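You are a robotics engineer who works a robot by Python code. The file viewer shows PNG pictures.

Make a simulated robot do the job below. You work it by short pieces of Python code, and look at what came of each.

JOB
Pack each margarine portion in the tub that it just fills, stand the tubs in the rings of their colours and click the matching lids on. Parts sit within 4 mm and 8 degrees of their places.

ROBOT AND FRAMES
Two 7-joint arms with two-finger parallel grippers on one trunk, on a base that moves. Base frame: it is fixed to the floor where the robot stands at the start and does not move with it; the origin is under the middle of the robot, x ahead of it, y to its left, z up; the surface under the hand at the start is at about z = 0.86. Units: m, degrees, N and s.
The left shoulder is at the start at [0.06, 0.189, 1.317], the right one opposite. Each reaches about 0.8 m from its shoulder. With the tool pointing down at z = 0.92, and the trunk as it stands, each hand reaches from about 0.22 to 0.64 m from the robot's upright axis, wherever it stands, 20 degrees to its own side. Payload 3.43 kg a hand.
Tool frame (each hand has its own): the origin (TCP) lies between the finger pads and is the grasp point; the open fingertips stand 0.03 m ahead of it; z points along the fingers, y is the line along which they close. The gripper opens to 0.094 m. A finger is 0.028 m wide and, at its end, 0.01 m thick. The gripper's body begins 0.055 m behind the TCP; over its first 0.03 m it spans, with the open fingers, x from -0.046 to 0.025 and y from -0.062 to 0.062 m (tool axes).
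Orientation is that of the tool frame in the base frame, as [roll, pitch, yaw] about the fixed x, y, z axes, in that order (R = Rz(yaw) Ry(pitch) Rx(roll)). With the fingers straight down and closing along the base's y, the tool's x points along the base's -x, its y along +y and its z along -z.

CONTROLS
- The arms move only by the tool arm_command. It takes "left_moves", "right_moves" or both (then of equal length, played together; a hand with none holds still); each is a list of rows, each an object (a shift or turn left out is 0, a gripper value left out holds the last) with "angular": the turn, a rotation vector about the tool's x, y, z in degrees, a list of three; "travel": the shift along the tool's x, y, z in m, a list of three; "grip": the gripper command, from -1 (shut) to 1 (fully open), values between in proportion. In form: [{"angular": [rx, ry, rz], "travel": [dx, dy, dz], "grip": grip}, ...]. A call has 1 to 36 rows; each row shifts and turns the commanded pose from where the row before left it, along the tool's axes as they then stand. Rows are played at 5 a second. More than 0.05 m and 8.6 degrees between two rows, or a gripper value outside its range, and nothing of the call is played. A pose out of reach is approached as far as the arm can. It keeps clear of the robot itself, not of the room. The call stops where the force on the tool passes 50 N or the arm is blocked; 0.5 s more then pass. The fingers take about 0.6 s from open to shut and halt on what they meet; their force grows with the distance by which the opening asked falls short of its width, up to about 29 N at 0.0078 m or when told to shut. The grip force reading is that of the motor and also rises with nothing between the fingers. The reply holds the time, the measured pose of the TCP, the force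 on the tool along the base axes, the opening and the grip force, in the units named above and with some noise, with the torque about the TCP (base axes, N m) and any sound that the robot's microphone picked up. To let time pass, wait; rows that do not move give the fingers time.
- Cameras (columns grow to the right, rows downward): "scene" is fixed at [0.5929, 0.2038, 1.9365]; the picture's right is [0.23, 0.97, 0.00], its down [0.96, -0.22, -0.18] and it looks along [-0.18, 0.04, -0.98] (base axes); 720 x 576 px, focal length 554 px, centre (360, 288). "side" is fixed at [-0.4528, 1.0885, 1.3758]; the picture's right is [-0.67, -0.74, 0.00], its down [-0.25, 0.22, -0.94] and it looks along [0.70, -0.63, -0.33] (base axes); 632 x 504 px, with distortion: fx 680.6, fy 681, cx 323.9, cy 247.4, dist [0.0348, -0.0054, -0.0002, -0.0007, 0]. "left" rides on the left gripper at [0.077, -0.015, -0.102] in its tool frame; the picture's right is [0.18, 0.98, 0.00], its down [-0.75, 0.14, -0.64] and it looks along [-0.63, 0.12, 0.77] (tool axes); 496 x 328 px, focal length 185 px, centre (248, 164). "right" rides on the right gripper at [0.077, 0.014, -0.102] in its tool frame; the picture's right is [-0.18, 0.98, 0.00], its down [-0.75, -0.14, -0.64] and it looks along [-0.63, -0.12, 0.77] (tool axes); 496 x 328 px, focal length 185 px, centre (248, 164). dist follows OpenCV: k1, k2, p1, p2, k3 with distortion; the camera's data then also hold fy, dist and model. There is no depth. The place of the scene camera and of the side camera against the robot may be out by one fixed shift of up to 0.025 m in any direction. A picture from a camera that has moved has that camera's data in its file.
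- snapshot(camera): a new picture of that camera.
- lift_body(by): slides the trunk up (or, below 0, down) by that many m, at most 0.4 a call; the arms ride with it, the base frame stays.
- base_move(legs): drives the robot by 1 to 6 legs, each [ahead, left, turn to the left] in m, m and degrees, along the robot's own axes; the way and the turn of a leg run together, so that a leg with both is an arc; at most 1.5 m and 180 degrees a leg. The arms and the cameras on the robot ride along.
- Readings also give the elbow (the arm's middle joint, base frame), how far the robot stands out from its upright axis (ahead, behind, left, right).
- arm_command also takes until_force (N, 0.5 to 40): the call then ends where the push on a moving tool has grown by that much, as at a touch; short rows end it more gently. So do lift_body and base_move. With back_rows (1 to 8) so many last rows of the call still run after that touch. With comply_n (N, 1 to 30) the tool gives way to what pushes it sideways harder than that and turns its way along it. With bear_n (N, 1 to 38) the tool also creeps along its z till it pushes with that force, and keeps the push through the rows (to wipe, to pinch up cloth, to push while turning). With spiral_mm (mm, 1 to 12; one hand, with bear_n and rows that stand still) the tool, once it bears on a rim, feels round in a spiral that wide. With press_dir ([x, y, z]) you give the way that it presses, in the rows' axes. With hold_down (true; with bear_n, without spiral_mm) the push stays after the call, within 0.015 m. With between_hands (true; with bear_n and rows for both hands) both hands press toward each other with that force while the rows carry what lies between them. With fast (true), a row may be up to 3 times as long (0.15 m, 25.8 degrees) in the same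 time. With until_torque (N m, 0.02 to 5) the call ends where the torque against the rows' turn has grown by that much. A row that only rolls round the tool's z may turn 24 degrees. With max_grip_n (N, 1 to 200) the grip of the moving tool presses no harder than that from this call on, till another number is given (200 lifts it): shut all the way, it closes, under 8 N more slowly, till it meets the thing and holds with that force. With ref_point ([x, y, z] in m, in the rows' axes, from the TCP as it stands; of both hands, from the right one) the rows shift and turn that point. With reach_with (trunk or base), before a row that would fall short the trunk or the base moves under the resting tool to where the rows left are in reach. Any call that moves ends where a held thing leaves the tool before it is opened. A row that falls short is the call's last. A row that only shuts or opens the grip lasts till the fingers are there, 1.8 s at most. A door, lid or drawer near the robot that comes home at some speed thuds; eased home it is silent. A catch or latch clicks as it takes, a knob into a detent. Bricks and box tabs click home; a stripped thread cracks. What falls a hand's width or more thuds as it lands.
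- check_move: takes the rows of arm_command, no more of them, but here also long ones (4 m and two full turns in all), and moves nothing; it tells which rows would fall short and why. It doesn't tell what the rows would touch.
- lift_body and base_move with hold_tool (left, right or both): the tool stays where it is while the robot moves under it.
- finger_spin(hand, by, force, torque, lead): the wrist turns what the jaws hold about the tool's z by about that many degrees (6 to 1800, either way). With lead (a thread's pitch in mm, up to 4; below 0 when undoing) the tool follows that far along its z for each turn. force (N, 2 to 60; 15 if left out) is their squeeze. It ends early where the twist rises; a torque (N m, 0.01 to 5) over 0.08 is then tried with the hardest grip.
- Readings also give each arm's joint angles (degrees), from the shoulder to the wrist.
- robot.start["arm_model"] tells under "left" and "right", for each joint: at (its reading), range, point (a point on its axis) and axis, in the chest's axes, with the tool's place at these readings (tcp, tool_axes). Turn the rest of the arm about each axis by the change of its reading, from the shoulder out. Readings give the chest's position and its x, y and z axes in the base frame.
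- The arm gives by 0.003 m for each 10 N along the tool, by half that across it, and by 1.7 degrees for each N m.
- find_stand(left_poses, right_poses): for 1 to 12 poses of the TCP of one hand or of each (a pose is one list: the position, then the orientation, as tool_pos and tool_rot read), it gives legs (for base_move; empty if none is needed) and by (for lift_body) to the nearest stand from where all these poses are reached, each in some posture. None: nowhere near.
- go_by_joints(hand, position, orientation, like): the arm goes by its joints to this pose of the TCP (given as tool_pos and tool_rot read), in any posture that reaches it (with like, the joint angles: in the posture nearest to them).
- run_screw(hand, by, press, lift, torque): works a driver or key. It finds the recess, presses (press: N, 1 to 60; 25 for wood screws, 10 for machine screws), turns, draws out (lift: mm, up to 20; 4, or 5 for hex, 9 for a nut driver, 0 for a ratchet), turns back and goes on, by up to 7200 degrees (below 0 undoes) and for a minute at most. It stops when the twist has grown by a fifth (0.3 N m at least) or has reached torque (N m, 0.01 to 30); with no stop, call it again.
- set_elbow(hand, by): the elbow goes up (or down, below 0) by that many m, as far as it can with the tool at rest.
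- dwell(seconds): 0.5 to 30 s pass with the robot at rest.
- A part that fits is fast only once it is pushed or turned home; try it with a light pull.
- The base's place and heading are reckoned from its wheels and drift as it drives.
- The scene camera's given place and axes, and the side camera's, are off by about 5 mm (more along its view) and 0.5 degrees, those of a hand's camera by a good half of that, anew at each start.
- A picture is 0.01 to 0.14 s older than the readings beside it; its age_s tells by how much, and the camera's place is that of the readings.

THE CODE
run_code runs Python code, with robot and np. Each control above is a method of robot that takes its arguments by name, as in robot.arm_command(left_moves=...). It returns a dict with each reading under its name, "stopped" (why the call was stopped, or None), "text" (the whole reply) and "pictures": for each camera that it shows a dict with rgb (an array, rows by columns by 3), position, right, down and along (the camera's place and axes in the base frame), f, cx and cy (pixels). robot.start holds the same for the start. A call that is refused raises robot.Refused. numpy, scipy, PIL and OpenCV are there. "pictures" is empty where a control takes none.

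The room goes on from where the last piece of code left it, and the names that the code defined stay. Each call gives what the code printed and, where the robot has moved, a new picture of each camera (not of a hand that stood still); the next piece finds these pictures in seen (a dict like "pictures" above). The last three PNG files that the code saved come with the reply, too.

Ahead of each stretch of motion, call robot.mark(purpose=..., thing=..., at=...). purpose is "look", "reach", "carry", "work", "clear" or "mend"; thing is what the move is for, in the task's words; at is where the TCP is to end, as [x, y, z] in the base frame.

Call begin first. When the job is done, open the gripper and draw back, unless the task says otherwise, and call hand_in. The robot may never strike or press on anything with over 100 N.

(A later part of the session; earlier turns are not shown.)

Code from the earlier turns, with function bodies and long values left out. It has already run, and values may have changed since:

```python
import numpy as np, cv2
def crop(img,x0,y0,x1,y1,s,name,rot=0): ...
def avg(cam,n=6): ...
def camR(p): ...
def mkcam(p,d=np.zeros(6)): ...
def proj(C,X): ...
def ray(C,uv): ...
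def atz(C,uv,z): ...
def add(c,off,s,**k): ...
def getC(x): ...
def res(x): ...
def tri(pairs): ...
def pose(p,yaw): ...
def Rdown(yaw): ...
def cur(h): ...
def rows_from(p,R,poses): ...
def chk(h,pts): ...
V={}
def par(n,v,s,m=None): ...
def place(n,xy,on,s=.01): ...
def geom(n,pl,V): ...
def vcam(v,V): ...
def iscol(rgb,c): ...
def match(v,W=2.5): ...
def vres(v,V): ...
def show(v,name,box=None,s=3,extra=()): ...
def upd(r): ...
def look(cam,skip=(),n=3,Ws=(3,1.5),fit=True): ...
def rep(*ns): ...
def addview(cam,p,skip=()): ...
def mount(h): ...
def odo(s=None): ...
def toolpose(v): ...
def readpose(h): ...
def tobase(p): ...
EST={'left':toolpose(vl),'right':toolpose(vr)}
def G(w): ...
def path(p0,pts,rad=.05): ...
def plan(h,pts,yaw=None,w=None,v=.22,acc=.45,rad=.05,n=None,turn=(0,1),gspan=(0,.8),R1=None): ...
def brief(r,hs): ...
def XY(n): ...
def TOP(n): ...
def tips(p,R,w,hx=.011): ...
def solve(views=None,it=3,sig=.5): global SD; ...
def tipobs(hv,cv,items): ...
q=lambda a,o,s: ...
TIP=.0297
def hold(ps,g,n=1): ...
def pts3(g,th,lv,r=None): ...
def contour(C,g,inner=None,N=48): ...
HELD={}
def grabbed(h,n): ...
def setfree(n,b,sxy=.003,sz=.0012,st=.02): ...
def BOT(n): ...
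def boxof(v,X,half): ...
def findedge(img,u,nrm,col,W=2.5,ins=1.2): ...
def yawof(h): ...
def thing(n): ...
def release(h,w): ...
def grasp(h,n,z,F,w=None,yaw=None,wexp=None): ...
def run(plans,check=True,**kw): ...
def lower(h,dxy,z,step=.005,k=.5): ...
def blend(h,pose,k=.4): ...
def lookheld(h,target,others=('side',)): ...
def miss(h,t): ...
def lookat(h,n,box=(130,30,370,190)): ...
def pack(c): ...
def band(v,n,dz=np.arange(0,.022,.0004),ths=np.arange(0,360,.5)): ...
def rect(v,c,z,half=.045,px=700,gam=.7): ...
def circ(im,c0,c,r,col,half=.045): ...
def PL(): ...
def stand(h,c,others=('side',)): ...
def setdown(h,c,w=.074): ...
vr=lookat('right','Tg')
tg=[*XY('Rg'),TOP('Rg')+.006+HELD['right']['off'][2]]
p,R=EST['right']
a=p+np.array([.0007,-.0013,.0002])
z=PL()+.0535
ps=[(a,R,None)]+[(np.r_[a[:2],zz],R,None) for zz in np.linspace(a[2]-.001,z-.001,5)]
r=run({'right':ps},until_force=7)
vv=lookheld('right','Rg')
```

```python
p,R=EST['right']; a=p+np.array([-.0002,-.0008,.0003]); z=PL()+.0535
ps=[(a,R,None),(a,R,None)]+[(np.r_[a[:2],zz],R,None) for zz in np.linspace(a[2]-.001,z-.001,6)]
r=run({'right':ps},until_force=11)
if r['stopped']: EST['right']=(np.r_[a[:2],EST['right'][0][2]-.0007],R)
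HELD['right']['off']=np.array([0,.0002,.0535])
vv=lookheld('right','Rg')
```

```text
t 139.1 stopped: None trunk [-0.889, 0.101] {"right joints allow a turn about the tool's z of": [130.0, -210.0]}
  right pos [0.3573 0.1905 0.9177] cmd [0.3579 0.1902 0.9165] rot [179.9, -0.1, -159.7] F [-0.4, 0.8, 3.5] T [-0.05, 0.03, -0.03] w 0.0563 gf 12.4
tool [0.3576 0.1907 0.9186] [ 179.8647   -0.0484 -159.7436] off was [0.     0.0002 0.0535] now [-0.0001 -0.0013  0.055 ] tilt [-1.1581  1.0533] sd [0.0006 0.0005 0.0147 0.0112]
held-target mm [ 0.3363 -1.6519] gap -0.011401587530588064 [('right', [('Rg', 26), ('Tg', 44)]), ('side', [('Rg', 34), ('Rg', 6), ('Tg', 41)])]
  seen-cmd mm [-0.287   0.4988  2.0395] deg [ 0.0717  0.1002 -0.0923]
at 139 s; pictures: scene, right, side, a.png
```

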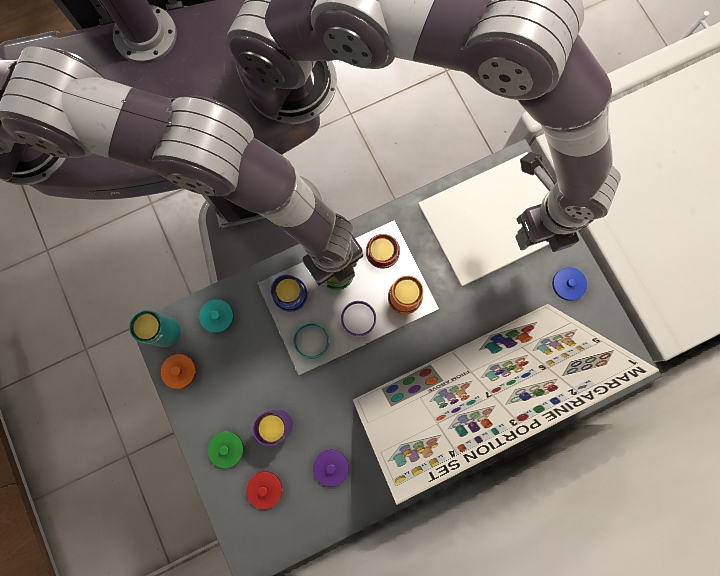

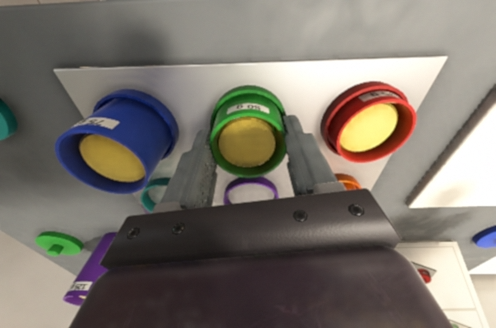

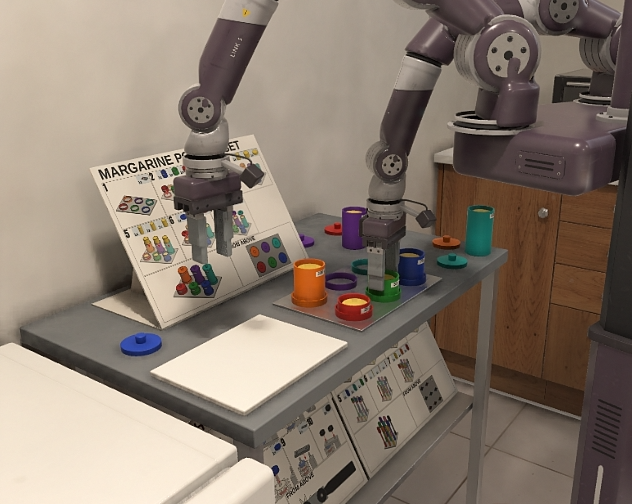

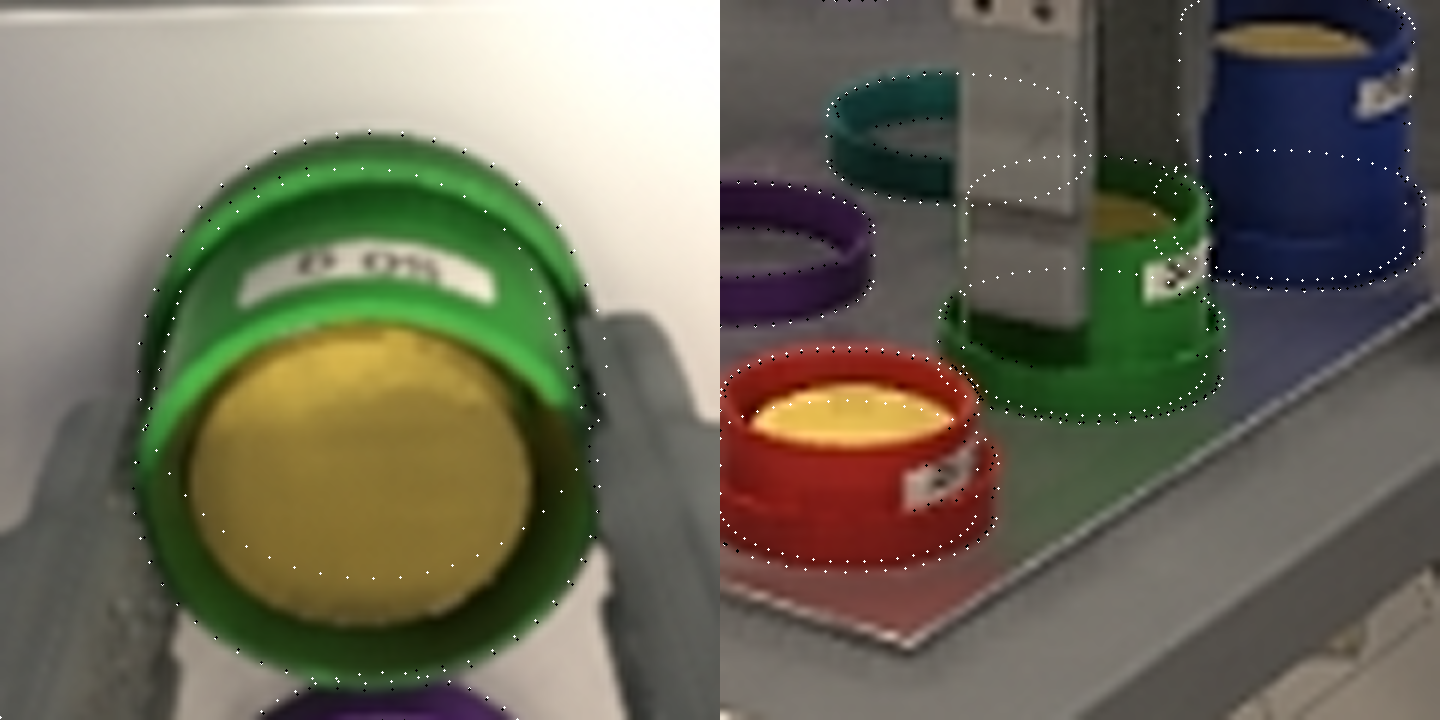

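```python
xy=toolpose(vv[0])[0][:2]; release('right',.072); place('Tg',xy,'plate2',.001)
tg=[*XY('Tt'),TOP('Tt')+TIP+.010]
robot.mark(purpose='reach',thing=thing('Tt'),at=tobase([*XY('Tt'),TOP('Tt')+TIP-.025]))
r=run({'right':plan('right',[[*EST['right'][0][:2],.995],[.41,.03,1.025],[*XY('Tt'),1.028],tg],yaw=15,w=.076,rad=[.04,.08,.025],turn=(.15,.9),gspan=(.2,.8))})
vr=lookat('right','Tt')
```

```text
t 140.0 stopped: None trunk [-0.889, 0.101] {'left_mean force': [0.0, 0.25, 0.01], 'right_mean force': [-0.16, -0.06, -0.08], "right joints allow a turn about the tool's z of": [130.0, -210.0]}
  right pos [0.3577 0.1906 0.9177] cmd [0.3578 0.1904 0.9174] rot [-179.9, -0.3, -159.9] F [-0.5, 1.1, 0.7] T [0.01, 0.03, -0.02] w 0.0723 gf 0.0
t 143.0 stopped: None trunk [-0.889, 0.101] {"right joints allow a turn about the tool's z of": [340.0, -320.0]}
  right pos [ 0.3968 -0.1577  1.0031] cmd [ 0.3918 -0.1573  1.0015] rot [-179.9, 0.0, -164.7] F [-0.3, 0.4, -0.6] T [-0.02, 0.0, 0.03] w 0.0755 gf 0.0
right view 67 n 338 med 0.201 [-0.0006 -0.0006  0.0002  0.0011  0.0015  0.0013]
  seen-cmd mm [3.2936 0.8653 0.8166] deg [0.1042 0.1116 0.3479]
Tt [ 0.3918 -0.1572] 0.961787581765809 est [ 0.3931 -0.1569  1.0018]
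at 143 s; pictures: scene, right, side, a.png
```

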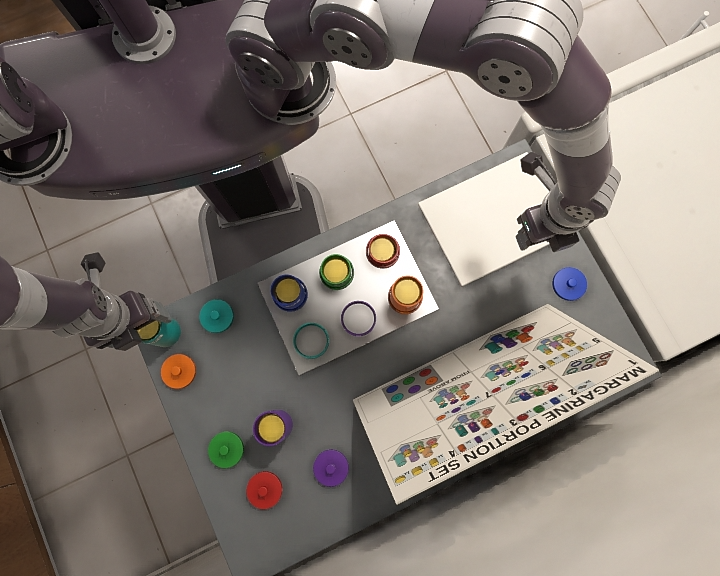

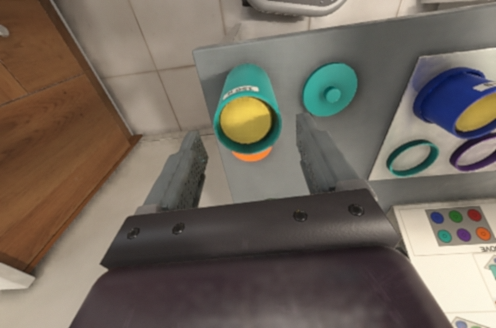

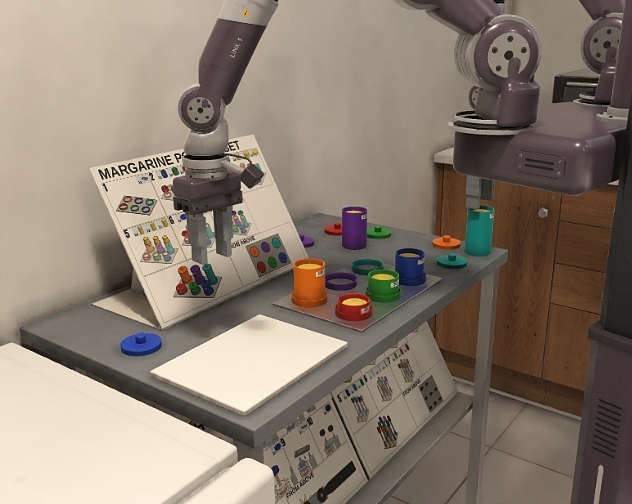

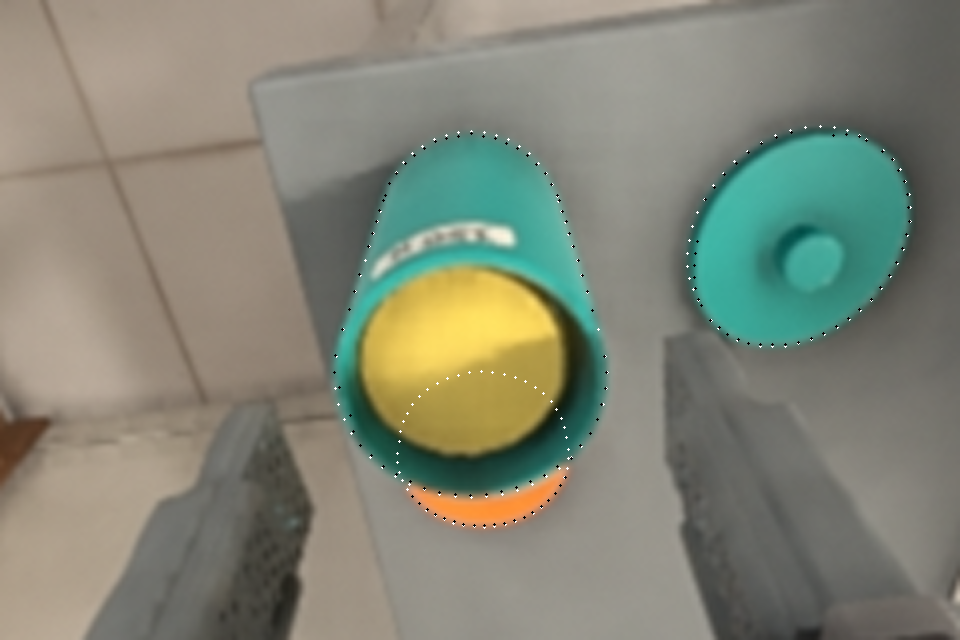

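```python
def tail(ps,dz=(.002,.001)):
    p,R,g=ps[-1]; out=list(ps)
    for d in dz: p=p-np.array([0,0,d]); out.append((p,R,None))
    return out
grasp('right','Tt',TOP('Tt')+TIP-.021,15,w=.072,yaw=15,wexp=.057)
tg=[*XY('Rt'),TOP('Rt')+.007+HELD['right']['off'][2]]
robot.mark(purpose='carry',thing=thing('Tt'),at=tobase([*XY('Rt'),PL()+HELD['right']['off'][2]]))
r=run({'right':tail(plan('right',[[*EST['right'][0][:2],1.02],[*XY('Rt'),1.02],tg],yaw=6,rad=[.035,.025],acc=.25))})
vv=lookheld('right','Rt')
```

```text
t 145.0 stopped: None trunk [-0.889, 0.101] {"right joints allow a turn about the tool's z of": [340.0, -160.0]}
  right pos [ 0.3926 -0.1566  0.9724] cmd [ 0.3918 -0.1572  0.9705] rot [-179.8, -0.4, -165.2] F [0.3, -1.0, 1.4] T [-0.02, -0.01, 0.0] w 0.0572 gf 13.3
t 148.3 stopped: None trunk [-0.889, 0.101] {"right joints allow a turn about the tool's z of": [130.0, -210.0]}
  right pos [0.4762 0.1146 0.9897] cmd [0.4756 0.1135 0.9905] rot [-179.7, 0.2, -173.7] F [0.0, -0.2, -2.1] T [0.04, 0.02, 0.01] w 0.0571 gf 13.6
tool [0.4748 0.115  0.9899] [-179.6725    0.1565 -173.5927] off was [ 0.     -0.      0.1115] now [0.0009 0.0006 0.1111] tilt [-0.48  -0.153] sd [0.0006 0.0004 0.0076 0.0033]
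held-target mm [-1.3301  1.306 ] gap 0.003795418369956005 [('right', [('Rt', 30), ('Rt', 7), ('Tt', 39)]), ('side', [('Rt', 24), ('Tt', 37)])]
  seen-cmd mm [-0.7161  1.4495 -0.6001] deg [-0.3087 -0.1909  0.4069]
at 148 s; pictures: scene, right, side, a.png
```

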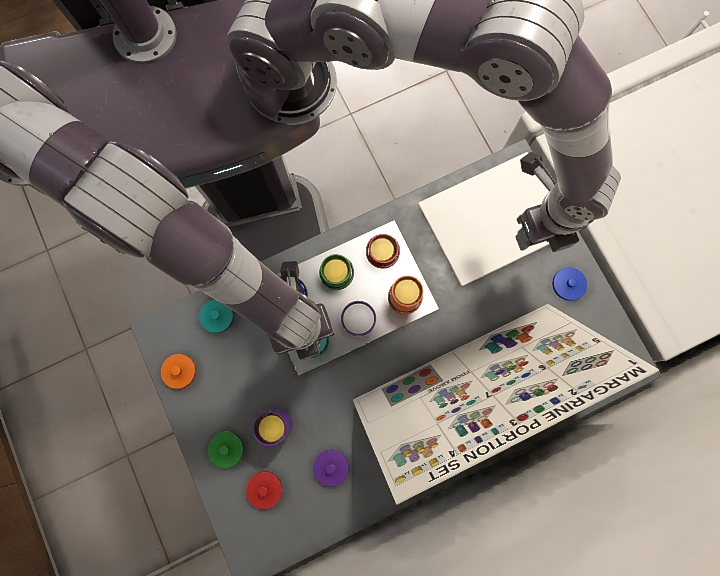

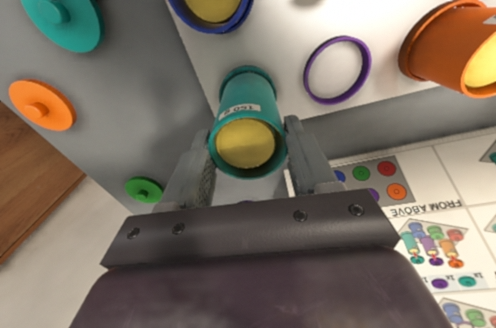

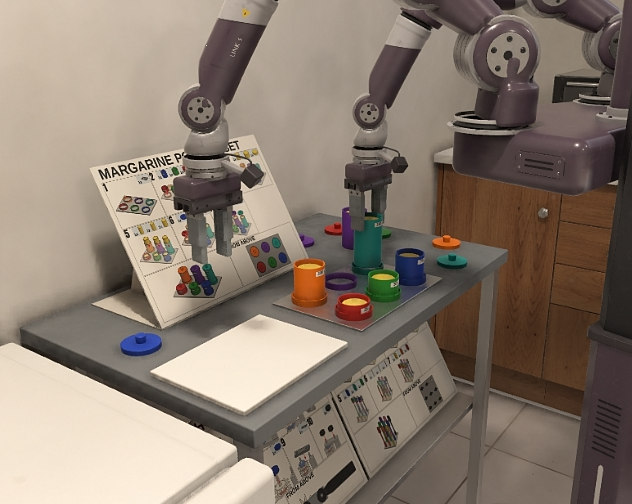

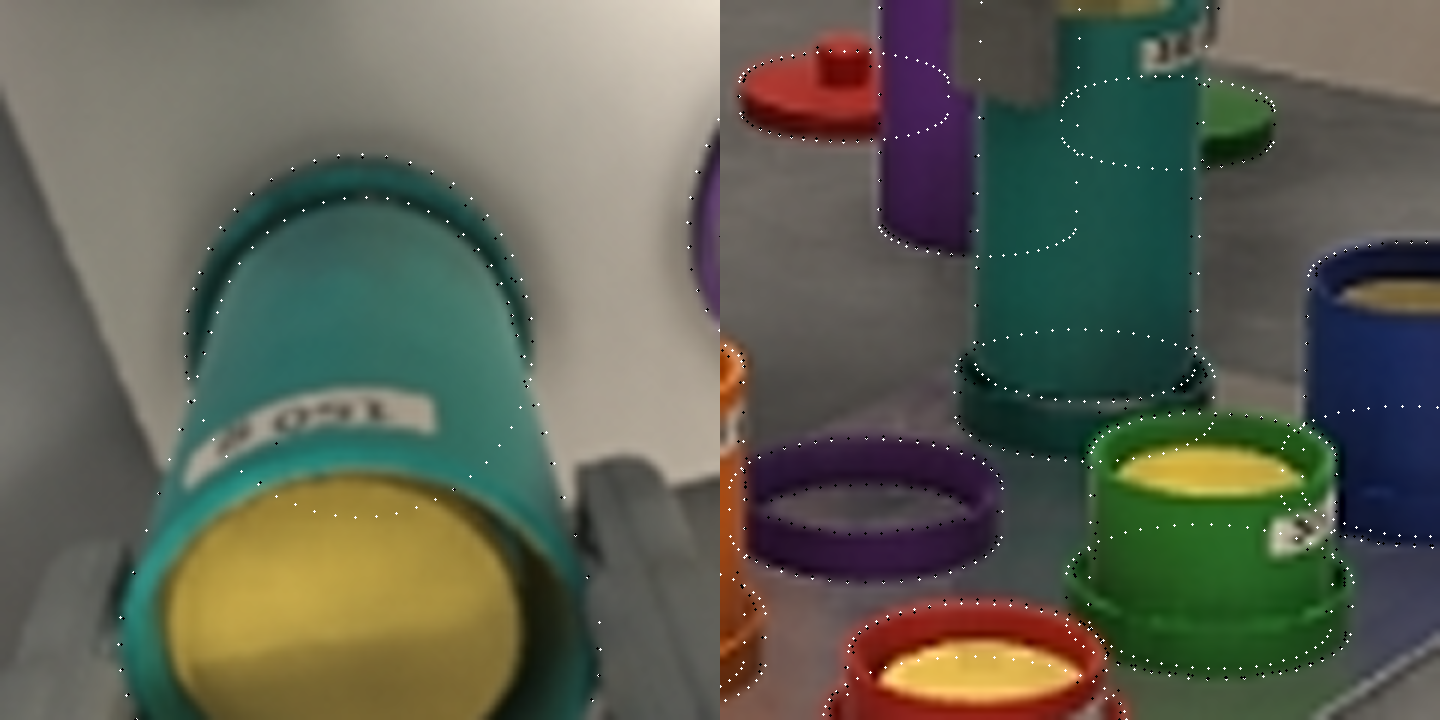

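```python
def stand(h,c,others=('side',)):
    z=PL()+HELD[h]['off'][2]; print('shift',miss(h,'R'+c))
    ps=lower(h,miss(h,'R'+c),z+.002,step=.003); a,R1,_=ps[-1]
    ps+=[(a-[0,0,.0015*(i+1)],R1,None) for i in range(2)]
    r=run({h:ps},until_force=10); print('expected z',z)
    if r['stopped']: EST[h]=(np.r_[a[:2],EST[h][0][2]-.0007],R1)
    return lookheld(h,'R'+c,others)
vv=stand('right','t')
```

```text
shift [ 0.0011 -0.0008]
t 150.7 stopped: stopped in row 7 (right hand): the force on the tool changed by as much as was asked; the commanded pose now lies on the row's line, as far along as the tool got trunk [-0.889, 0.101] {"right joints allow a turn about the tool's z of": [130.0, -200.0], 'stopped in row 7 (right hand)': "the force on the tool changed by as much as was asked; the commanded pose now lies on the row's line, as far along as the tool got"}
  right pos [0.4776 0.1119 0.9768] cmd [0.4776 0.1119 0.9768] rot [-179.7, -0.1, -174.0] F [1.0, -1.0, 0.3] T [-0.06, -0.02, 0.0] w 0.0571 gf 12.7
expected z 0.9751185279244947
tool [0.4767 0.1141 0.9757] [-179.6465   -0.0812 -174.0192] off was [0.0009 0.0006 0.1111] now [0.0025 0.0009 0.1111] tilt [ 0.8966 -0.2003] sd [0.0004 0.0004 0.0053 0.0039]
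held-target mm [-1.514   0.4623] gap -0.01050459985977592 [('right', [('Rt', 31), ('Tt', 43)]), ('side', [('Rt', 24), ('Tt', 35)])]
  seen-cmd mm [ 0.2532  0.8764 -0.4449] deg [-0.2983  0.0815 -0.1818]
at 151 s; pictures: scene, right, side, a.png
```

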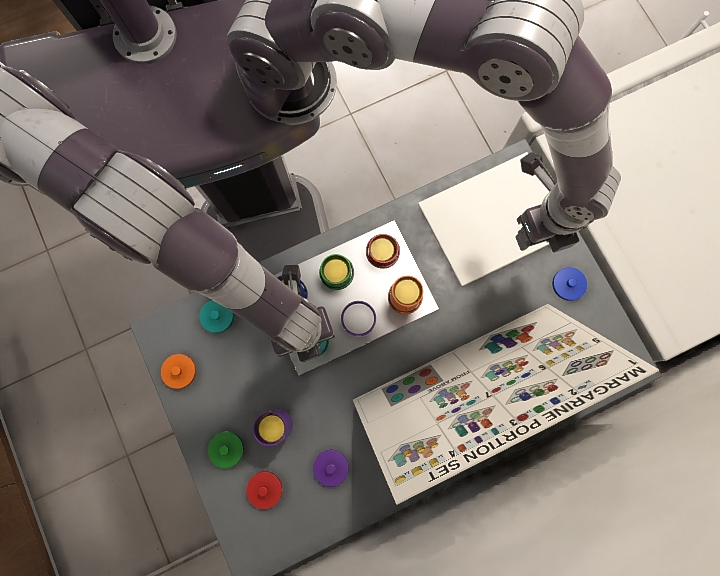

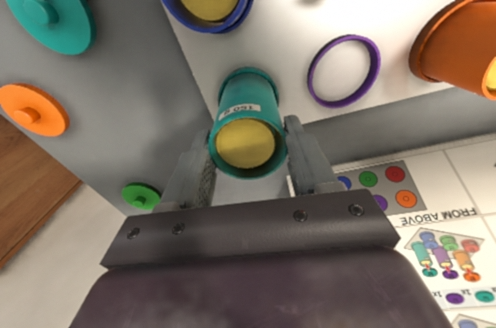

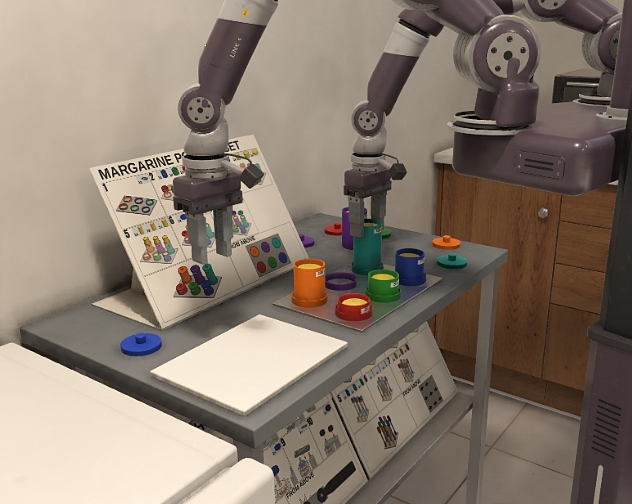

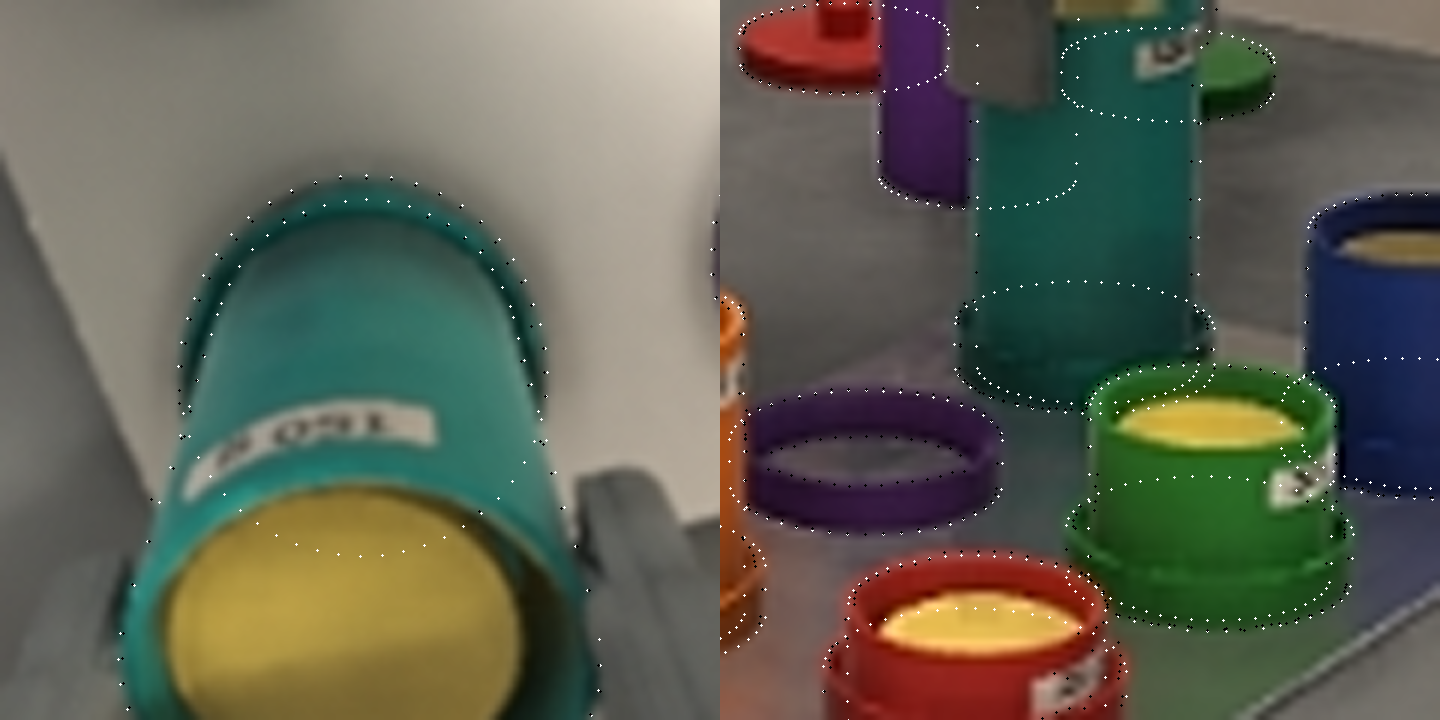

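```python
release('right',.074); place('Tt',XY('Rt'),'plate2',.0012)
tg=[*XY('Tp'),TOP('Tp')+TIP+.010]
robot.mark(purpose='reach',thing=thing('Tp'),at=tobase([*XY('Tp'),TOP('Tp')+TIP-.02]))
r=run({'right':plan('right',[[*EST['right'][0][:2],1.035],[*XY('Tp'),1.03],tg],yaw=37,rad=[.03,.035],turn=(.25,.9),acc=.35)})
vr=lookat('right','Tp')
```

```text
t 151.3 stopped: None trunk [-0.889, 0.101] {'left_mean force': [-0.17, -0.35, 0.16], 'right_mean force': [0.34, -0.4, -0.41], "right joints allow a turn about the tool's z of": [130.0, -200.0]}
  right pos [0.4781 0.1127 0.9759] cmd [0.4766 0.1136 0.9759] rot [-179.6, -0.1, -174.1] F [-0.9, 0.7, 0.7] T [-0.02, -0.01, -0.03] w 0.0741 gf 0.1
t 153.5 stopped: None trunk [-0.889, 0.101] {"right joints allow a turn about the tool's z of": [180.0, -160.0]}
  right pos [0.6136 0.0143 0.9884] cmd [0.6149 0.0156 0.9863] rot [180.0, -0.3, -143.1] F [0.6, 0.5, -0.1] T [0.03, -0.01, -0.02] w 0.0741 gf 0.0
right view 72 n 227 med 0.237 [-0.0004  0.0001 -0.0005  0.0028  0.0006  0.    ]
  seen-cmd mm [-2.4429 -1.0639  2.4083] deg [-0.0951  0.308  -0.0028]
Tp [0.6147 0.0156] 0.9465586173932756 est [0.6139 0.0152 0.9872]
at 153 s; pictures: scene, right, side, a.png
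```

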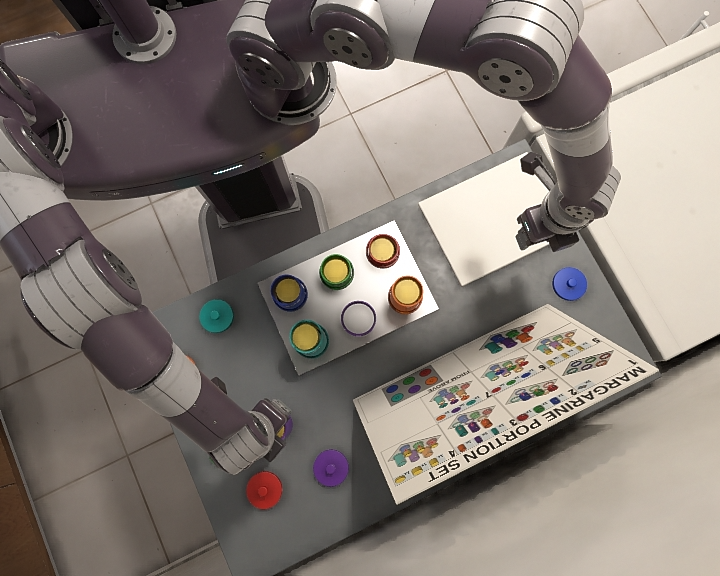

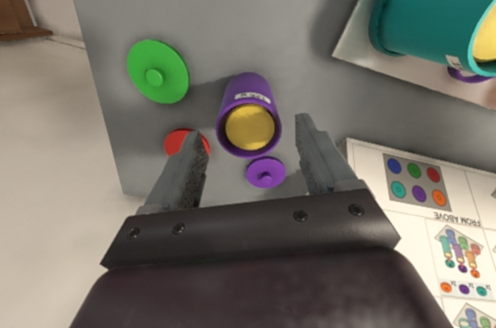

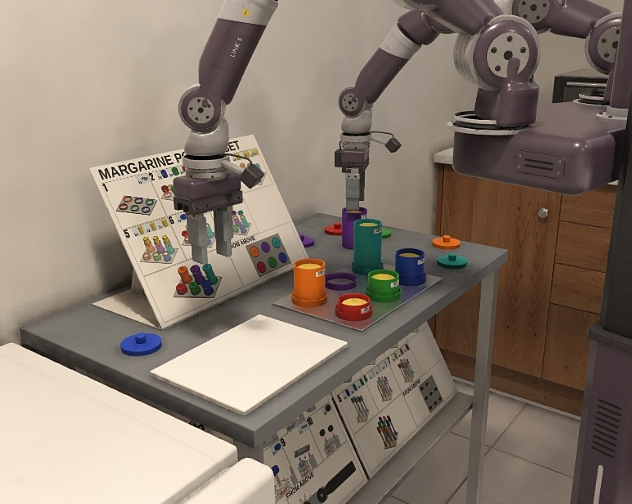

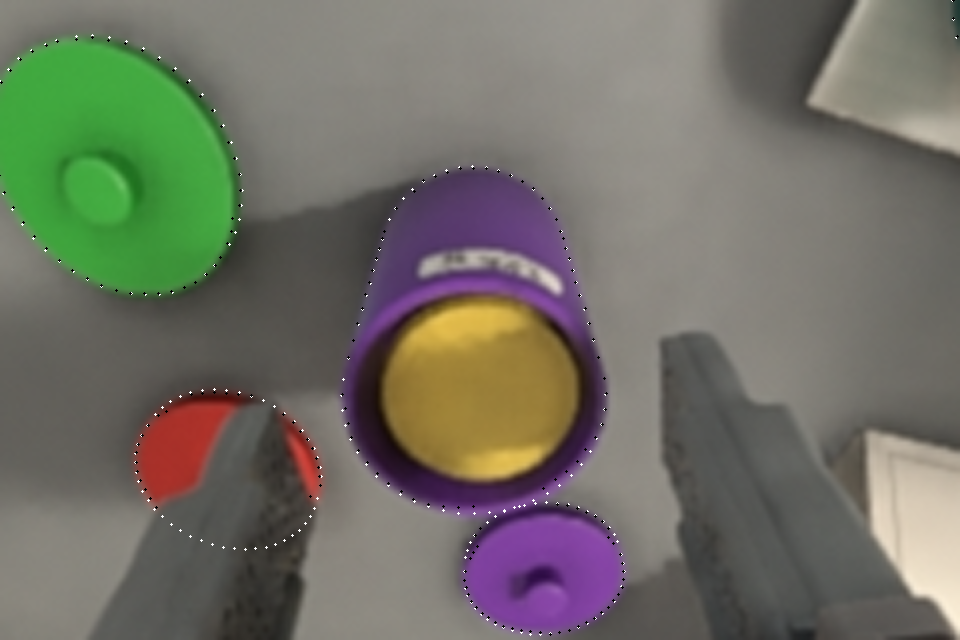

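```python
grasp('right','Tp',TOP('Tp')+TIP-.021,15,yaw=37,wexp=.057)
tg=[*XY('Rp'),TOP('Rp')+.007+HELD['right']['off'][2]]
robot.mark(purpose='carry',thing=thing('Tp'),at=tobase([*XY('Rp'),PL()+HELD['right']['off'][2]]))
r=run({'right':tail(plan('right',[[.61,.02,1.085],[*XY('Rp'),1.095],tg],yaw=30,rad=[.07,.04],acc=.25))})
vv=lookheld('right','Rp')
```

```text
t 155.7 stopped: None trunk [-0.889, 0.101] {"right joints allow a turn about the tool's z of": [180.0, -160.0]}
  right pos [0.6156 0.0153 0.9556] cmd [0.6147 0.0156 0.9553] rot [179.9, -0.1, -143.2] F [0.0, -0.3, 0.0] T [-0.01, -0.03, 0.0] w 0.0562 gf 13.9
t 159.4 stopped: None trunk [-0.889, 0.101] {"right joints allow a turn about the tool's z of": [150.0, -190.0]}
  right pos [0.4561 0.2111 0.9749] cmd [0.4555 0.2113 0.9753] rot [179.7, 0.2, -150.0] F [0.5, 0.6, -1.8] T [-0.03, 0.03, -0.01] w 0.0562 gf 13.3
tool [0.4552 0.2106 0.9737] [ 179.6355    0.2626 -149.9681] off was [-0.     -0.      0.0963] now [ 0.001  -0.0001  0.0956] tilt [-0.7678 -0.692 ] sd [0.0005 0.0007 0.0066 0.0087]
held-target mm [-0.8898 -0.5311] gap 0.002988419011693333 [('right', [('Rp', 23), ('Rp', 17), ('Tp', 29)]), ('side', [('Rp', 25), ('Tp', 33)])]
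  seen-cmd mm [-0.2647 -0.645  -1.6696] deg [ 0.447  -0.0451  0.0327]
at 159 s; pictures: scene, right, side, a.png
```

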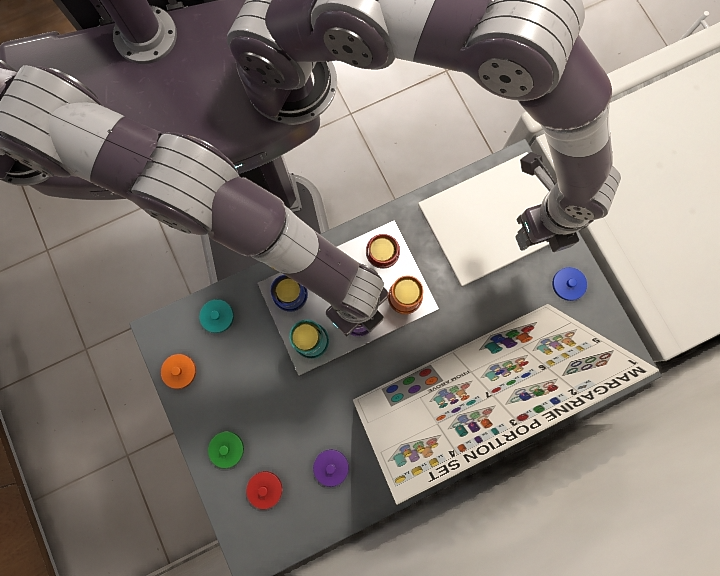

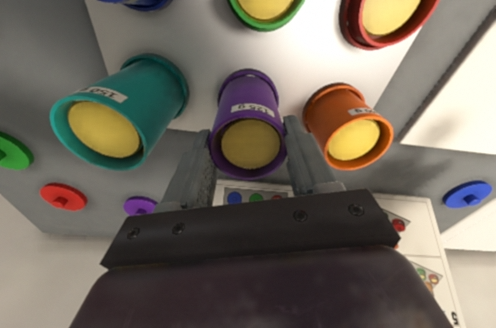

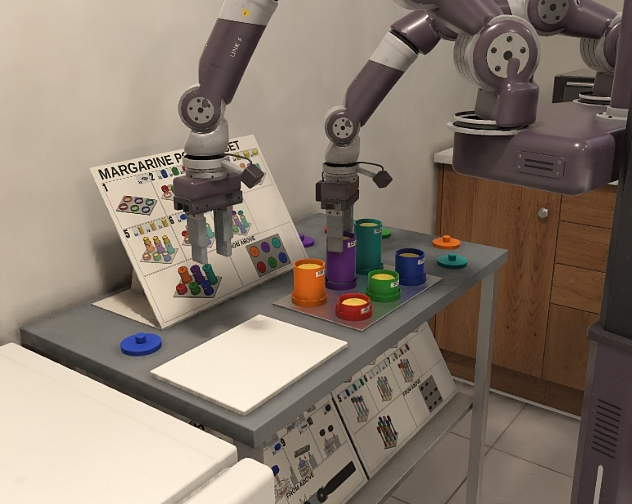

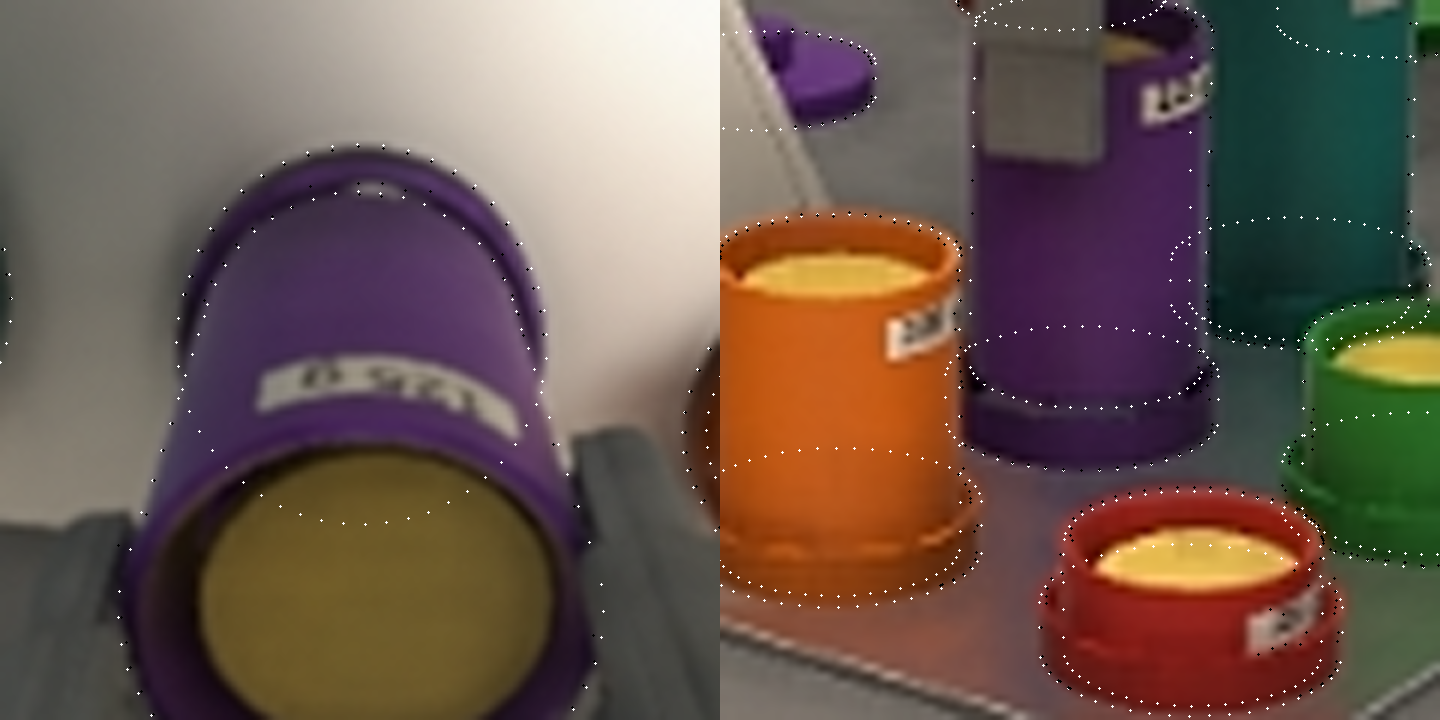

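```python
HELD['right']['off']=np.array([.0005,.0001,.0958])
vv=stand('right','p')
```

```text
shift [0.0005 0.0002]
t 161.2 stopped: None trunk [-0.889, 0.101] {"right joints allow a turn about the tool's z of": [150.0, -190.0]}
  right pos [0.4584 0.2111 0.9619] cmd [0.4559 0.2113 0.9589] rot [179.8, 0.0, -150.0] F [0.1, 0.4, 4.0] T [0.08, 0.1, 0.06] w 0.0562 gf 13.4
expected z 0.9598603334394943
tool [0.4566 0.2113 0.96  ] [-179.9843    0.2332 -149.9587] off was [0.0005 0.0001 0.0958] now [0.0025 0.0016 0.0967] tilt [ 0.2916 -1.0405] sd [0.0004 0.0005 0.0063 0.0057]
held-target mm [-1.4726  0.3236] gap -0.011817051752229912 [('right', [('Rp', 23), ('Rp', 13), ('Tp', 43)]), ('side', [('Rp', 26), ('Tp', 48)])]
  seen-cmd mm [0.7033 0.0245 1.1838] deg [ 0.0137 -0.2008  0.0281]
at 161 s; pictures: scene, right, side, a.png
```

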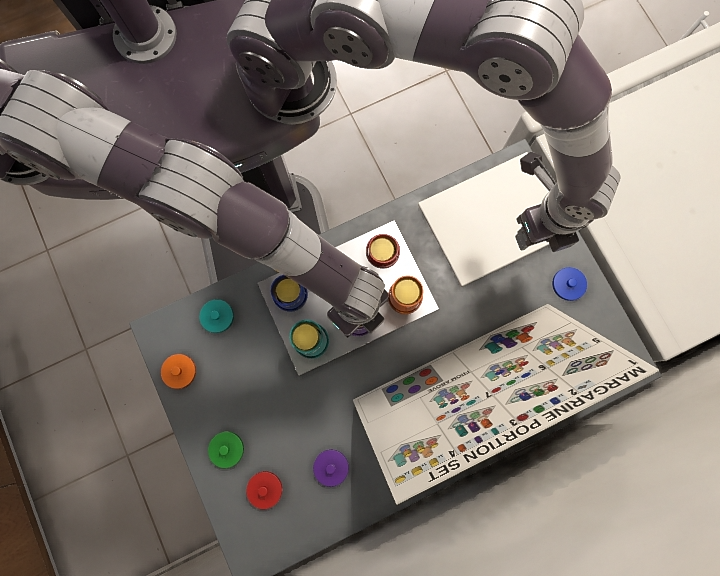

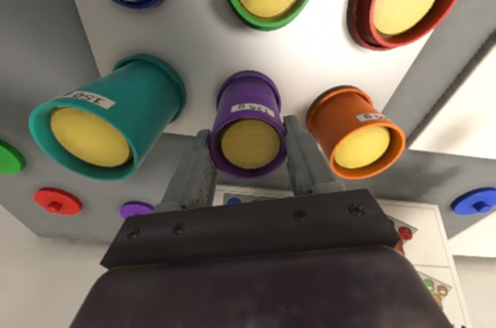

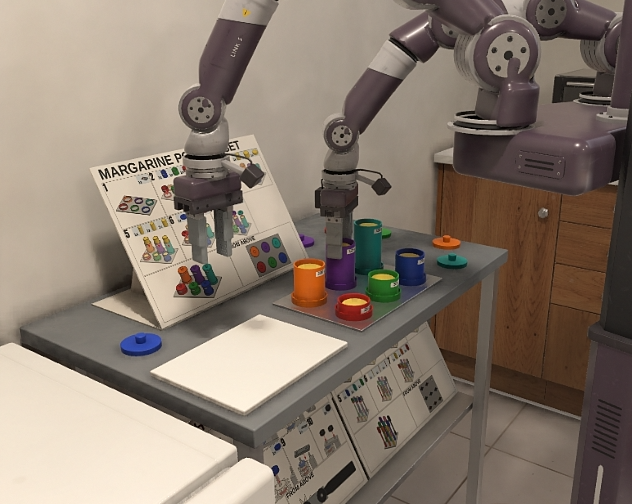

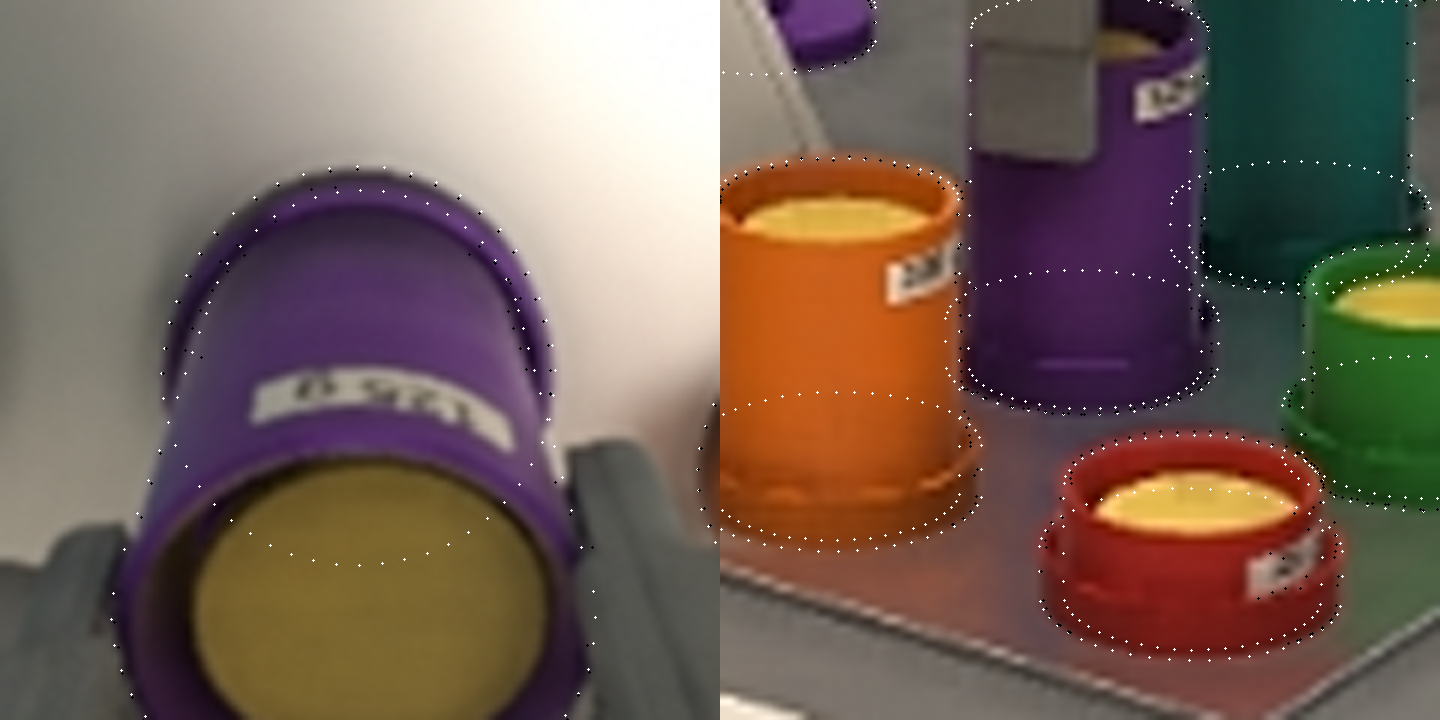

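```python
release('right',.072); place('Tp',XY('Rp'),'plate2',.0012)
tg=[*XY('Lg'),.879+TIP+.010]
robot.mark(purpose='reach',thing=thing('Lg'),at=tobase([*XY('Lg'),TOP('Lg')+TIP+.001]))
r=run({'right':tail(plan('right',[[*EST['right'][0][:2],1.04],[.55,.05,1.035],[*XY('Lg'),.975],tg],yaw=20,w=.036,rad=[.03,.06,.035],turn=(.2,.9),gspan=(.25,.8)))})
vr=lookat('right','Lg')
vs=look('side',Ws=(2,1.5)); vc=look('scene',Ws=(2,1.5))
for c in 'rgbopt': print(c,(XY('T'+c)[:2]-XY('R'+c))*1000)
def cyl(c,r,zs): 
    t=np.linspace(0,2*np.pi,28,endpoint=False); return np.vstack([np.stack([c[0]+r*np.cos(t),c[1]+r*np.sin(t),0*t+z],1) for z in zs])
zt=V['zt'][0]; print(zt,V['tL'],V['rL'])
show(vr,'a.png',(190,60,310,180),8,extra=[cyl(XY('Lg'),.008,[zt+.0085,zt+.0205]),cyl(XY('Lg'),.032,[zt+.0085])])
show(vs,'b.png',(112,322,172,366),18,extra=[cyl(XY('Lb'),.008,[zt+.0085,zt+.0205]),cyl(XY('Lb'),.032,[zt+.0085])])
```

```text
t 162.6 stopped: None trunk [-0.889, 0.101] {'left_mean force': [0.19, -0.28, -0.05], 'right_mean force': [-0.32, 0.32, 0.03], "right joints allow a turn about the tool's z of": [150.0, -190.0]}
  right pos [0.4567 0.2107 0.9608] cmd [0.4562 0.2113 0.9593] rot [-179.9, -0.1, -150.1] F [0.5, -0.1, -0.8] T [0.02, 0.01, -0.04] w 0.0719 gf 0.1
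t 165.9 stopped: None trunk [-0.889, 0.101] {"right joints allow a turn about the tool's z of": [180.0, -160.0]}
  right pos [ 0.6358 -0.0873  0.916 ] cmd [ 0.6346 -0.0857  0.9157] rot [-179.6, -0.1, -160.2] F [0.0, -0.4, -0.5] T [0.0, 0.01, -0.04] w 0.036 gf 0.0
right view 77 n 76 med 0.204 [ 0.0004 -0.0016 -0.0009  0.002  -0.0006 -0.0001]
  seen-cmd mm [ 0.4655 -0.5368 -0.3361] deg [-0.2926  0.0538 -0.1045]
Lg [ 0.6347 -0.0857] 0.8681820497033309 est [ 0.6348 -0.0859  0.9156]
side view 78 n 683 med 0.216 None
scene view 79 n 790 med 0.269 None
r [-0.7739  0.1068]
g [ 1.1739 -0.6431]
b [ 0.459  -0.6758]
o [ 0.2998 -0.1922]
p [-0.1161 -0.5886]
t [ 0.4204 -0.1769]
0.8589859002715038 [0.0092] [0.0325]
at 166 s; pictures: scene, right, side, a.png, b.png
```

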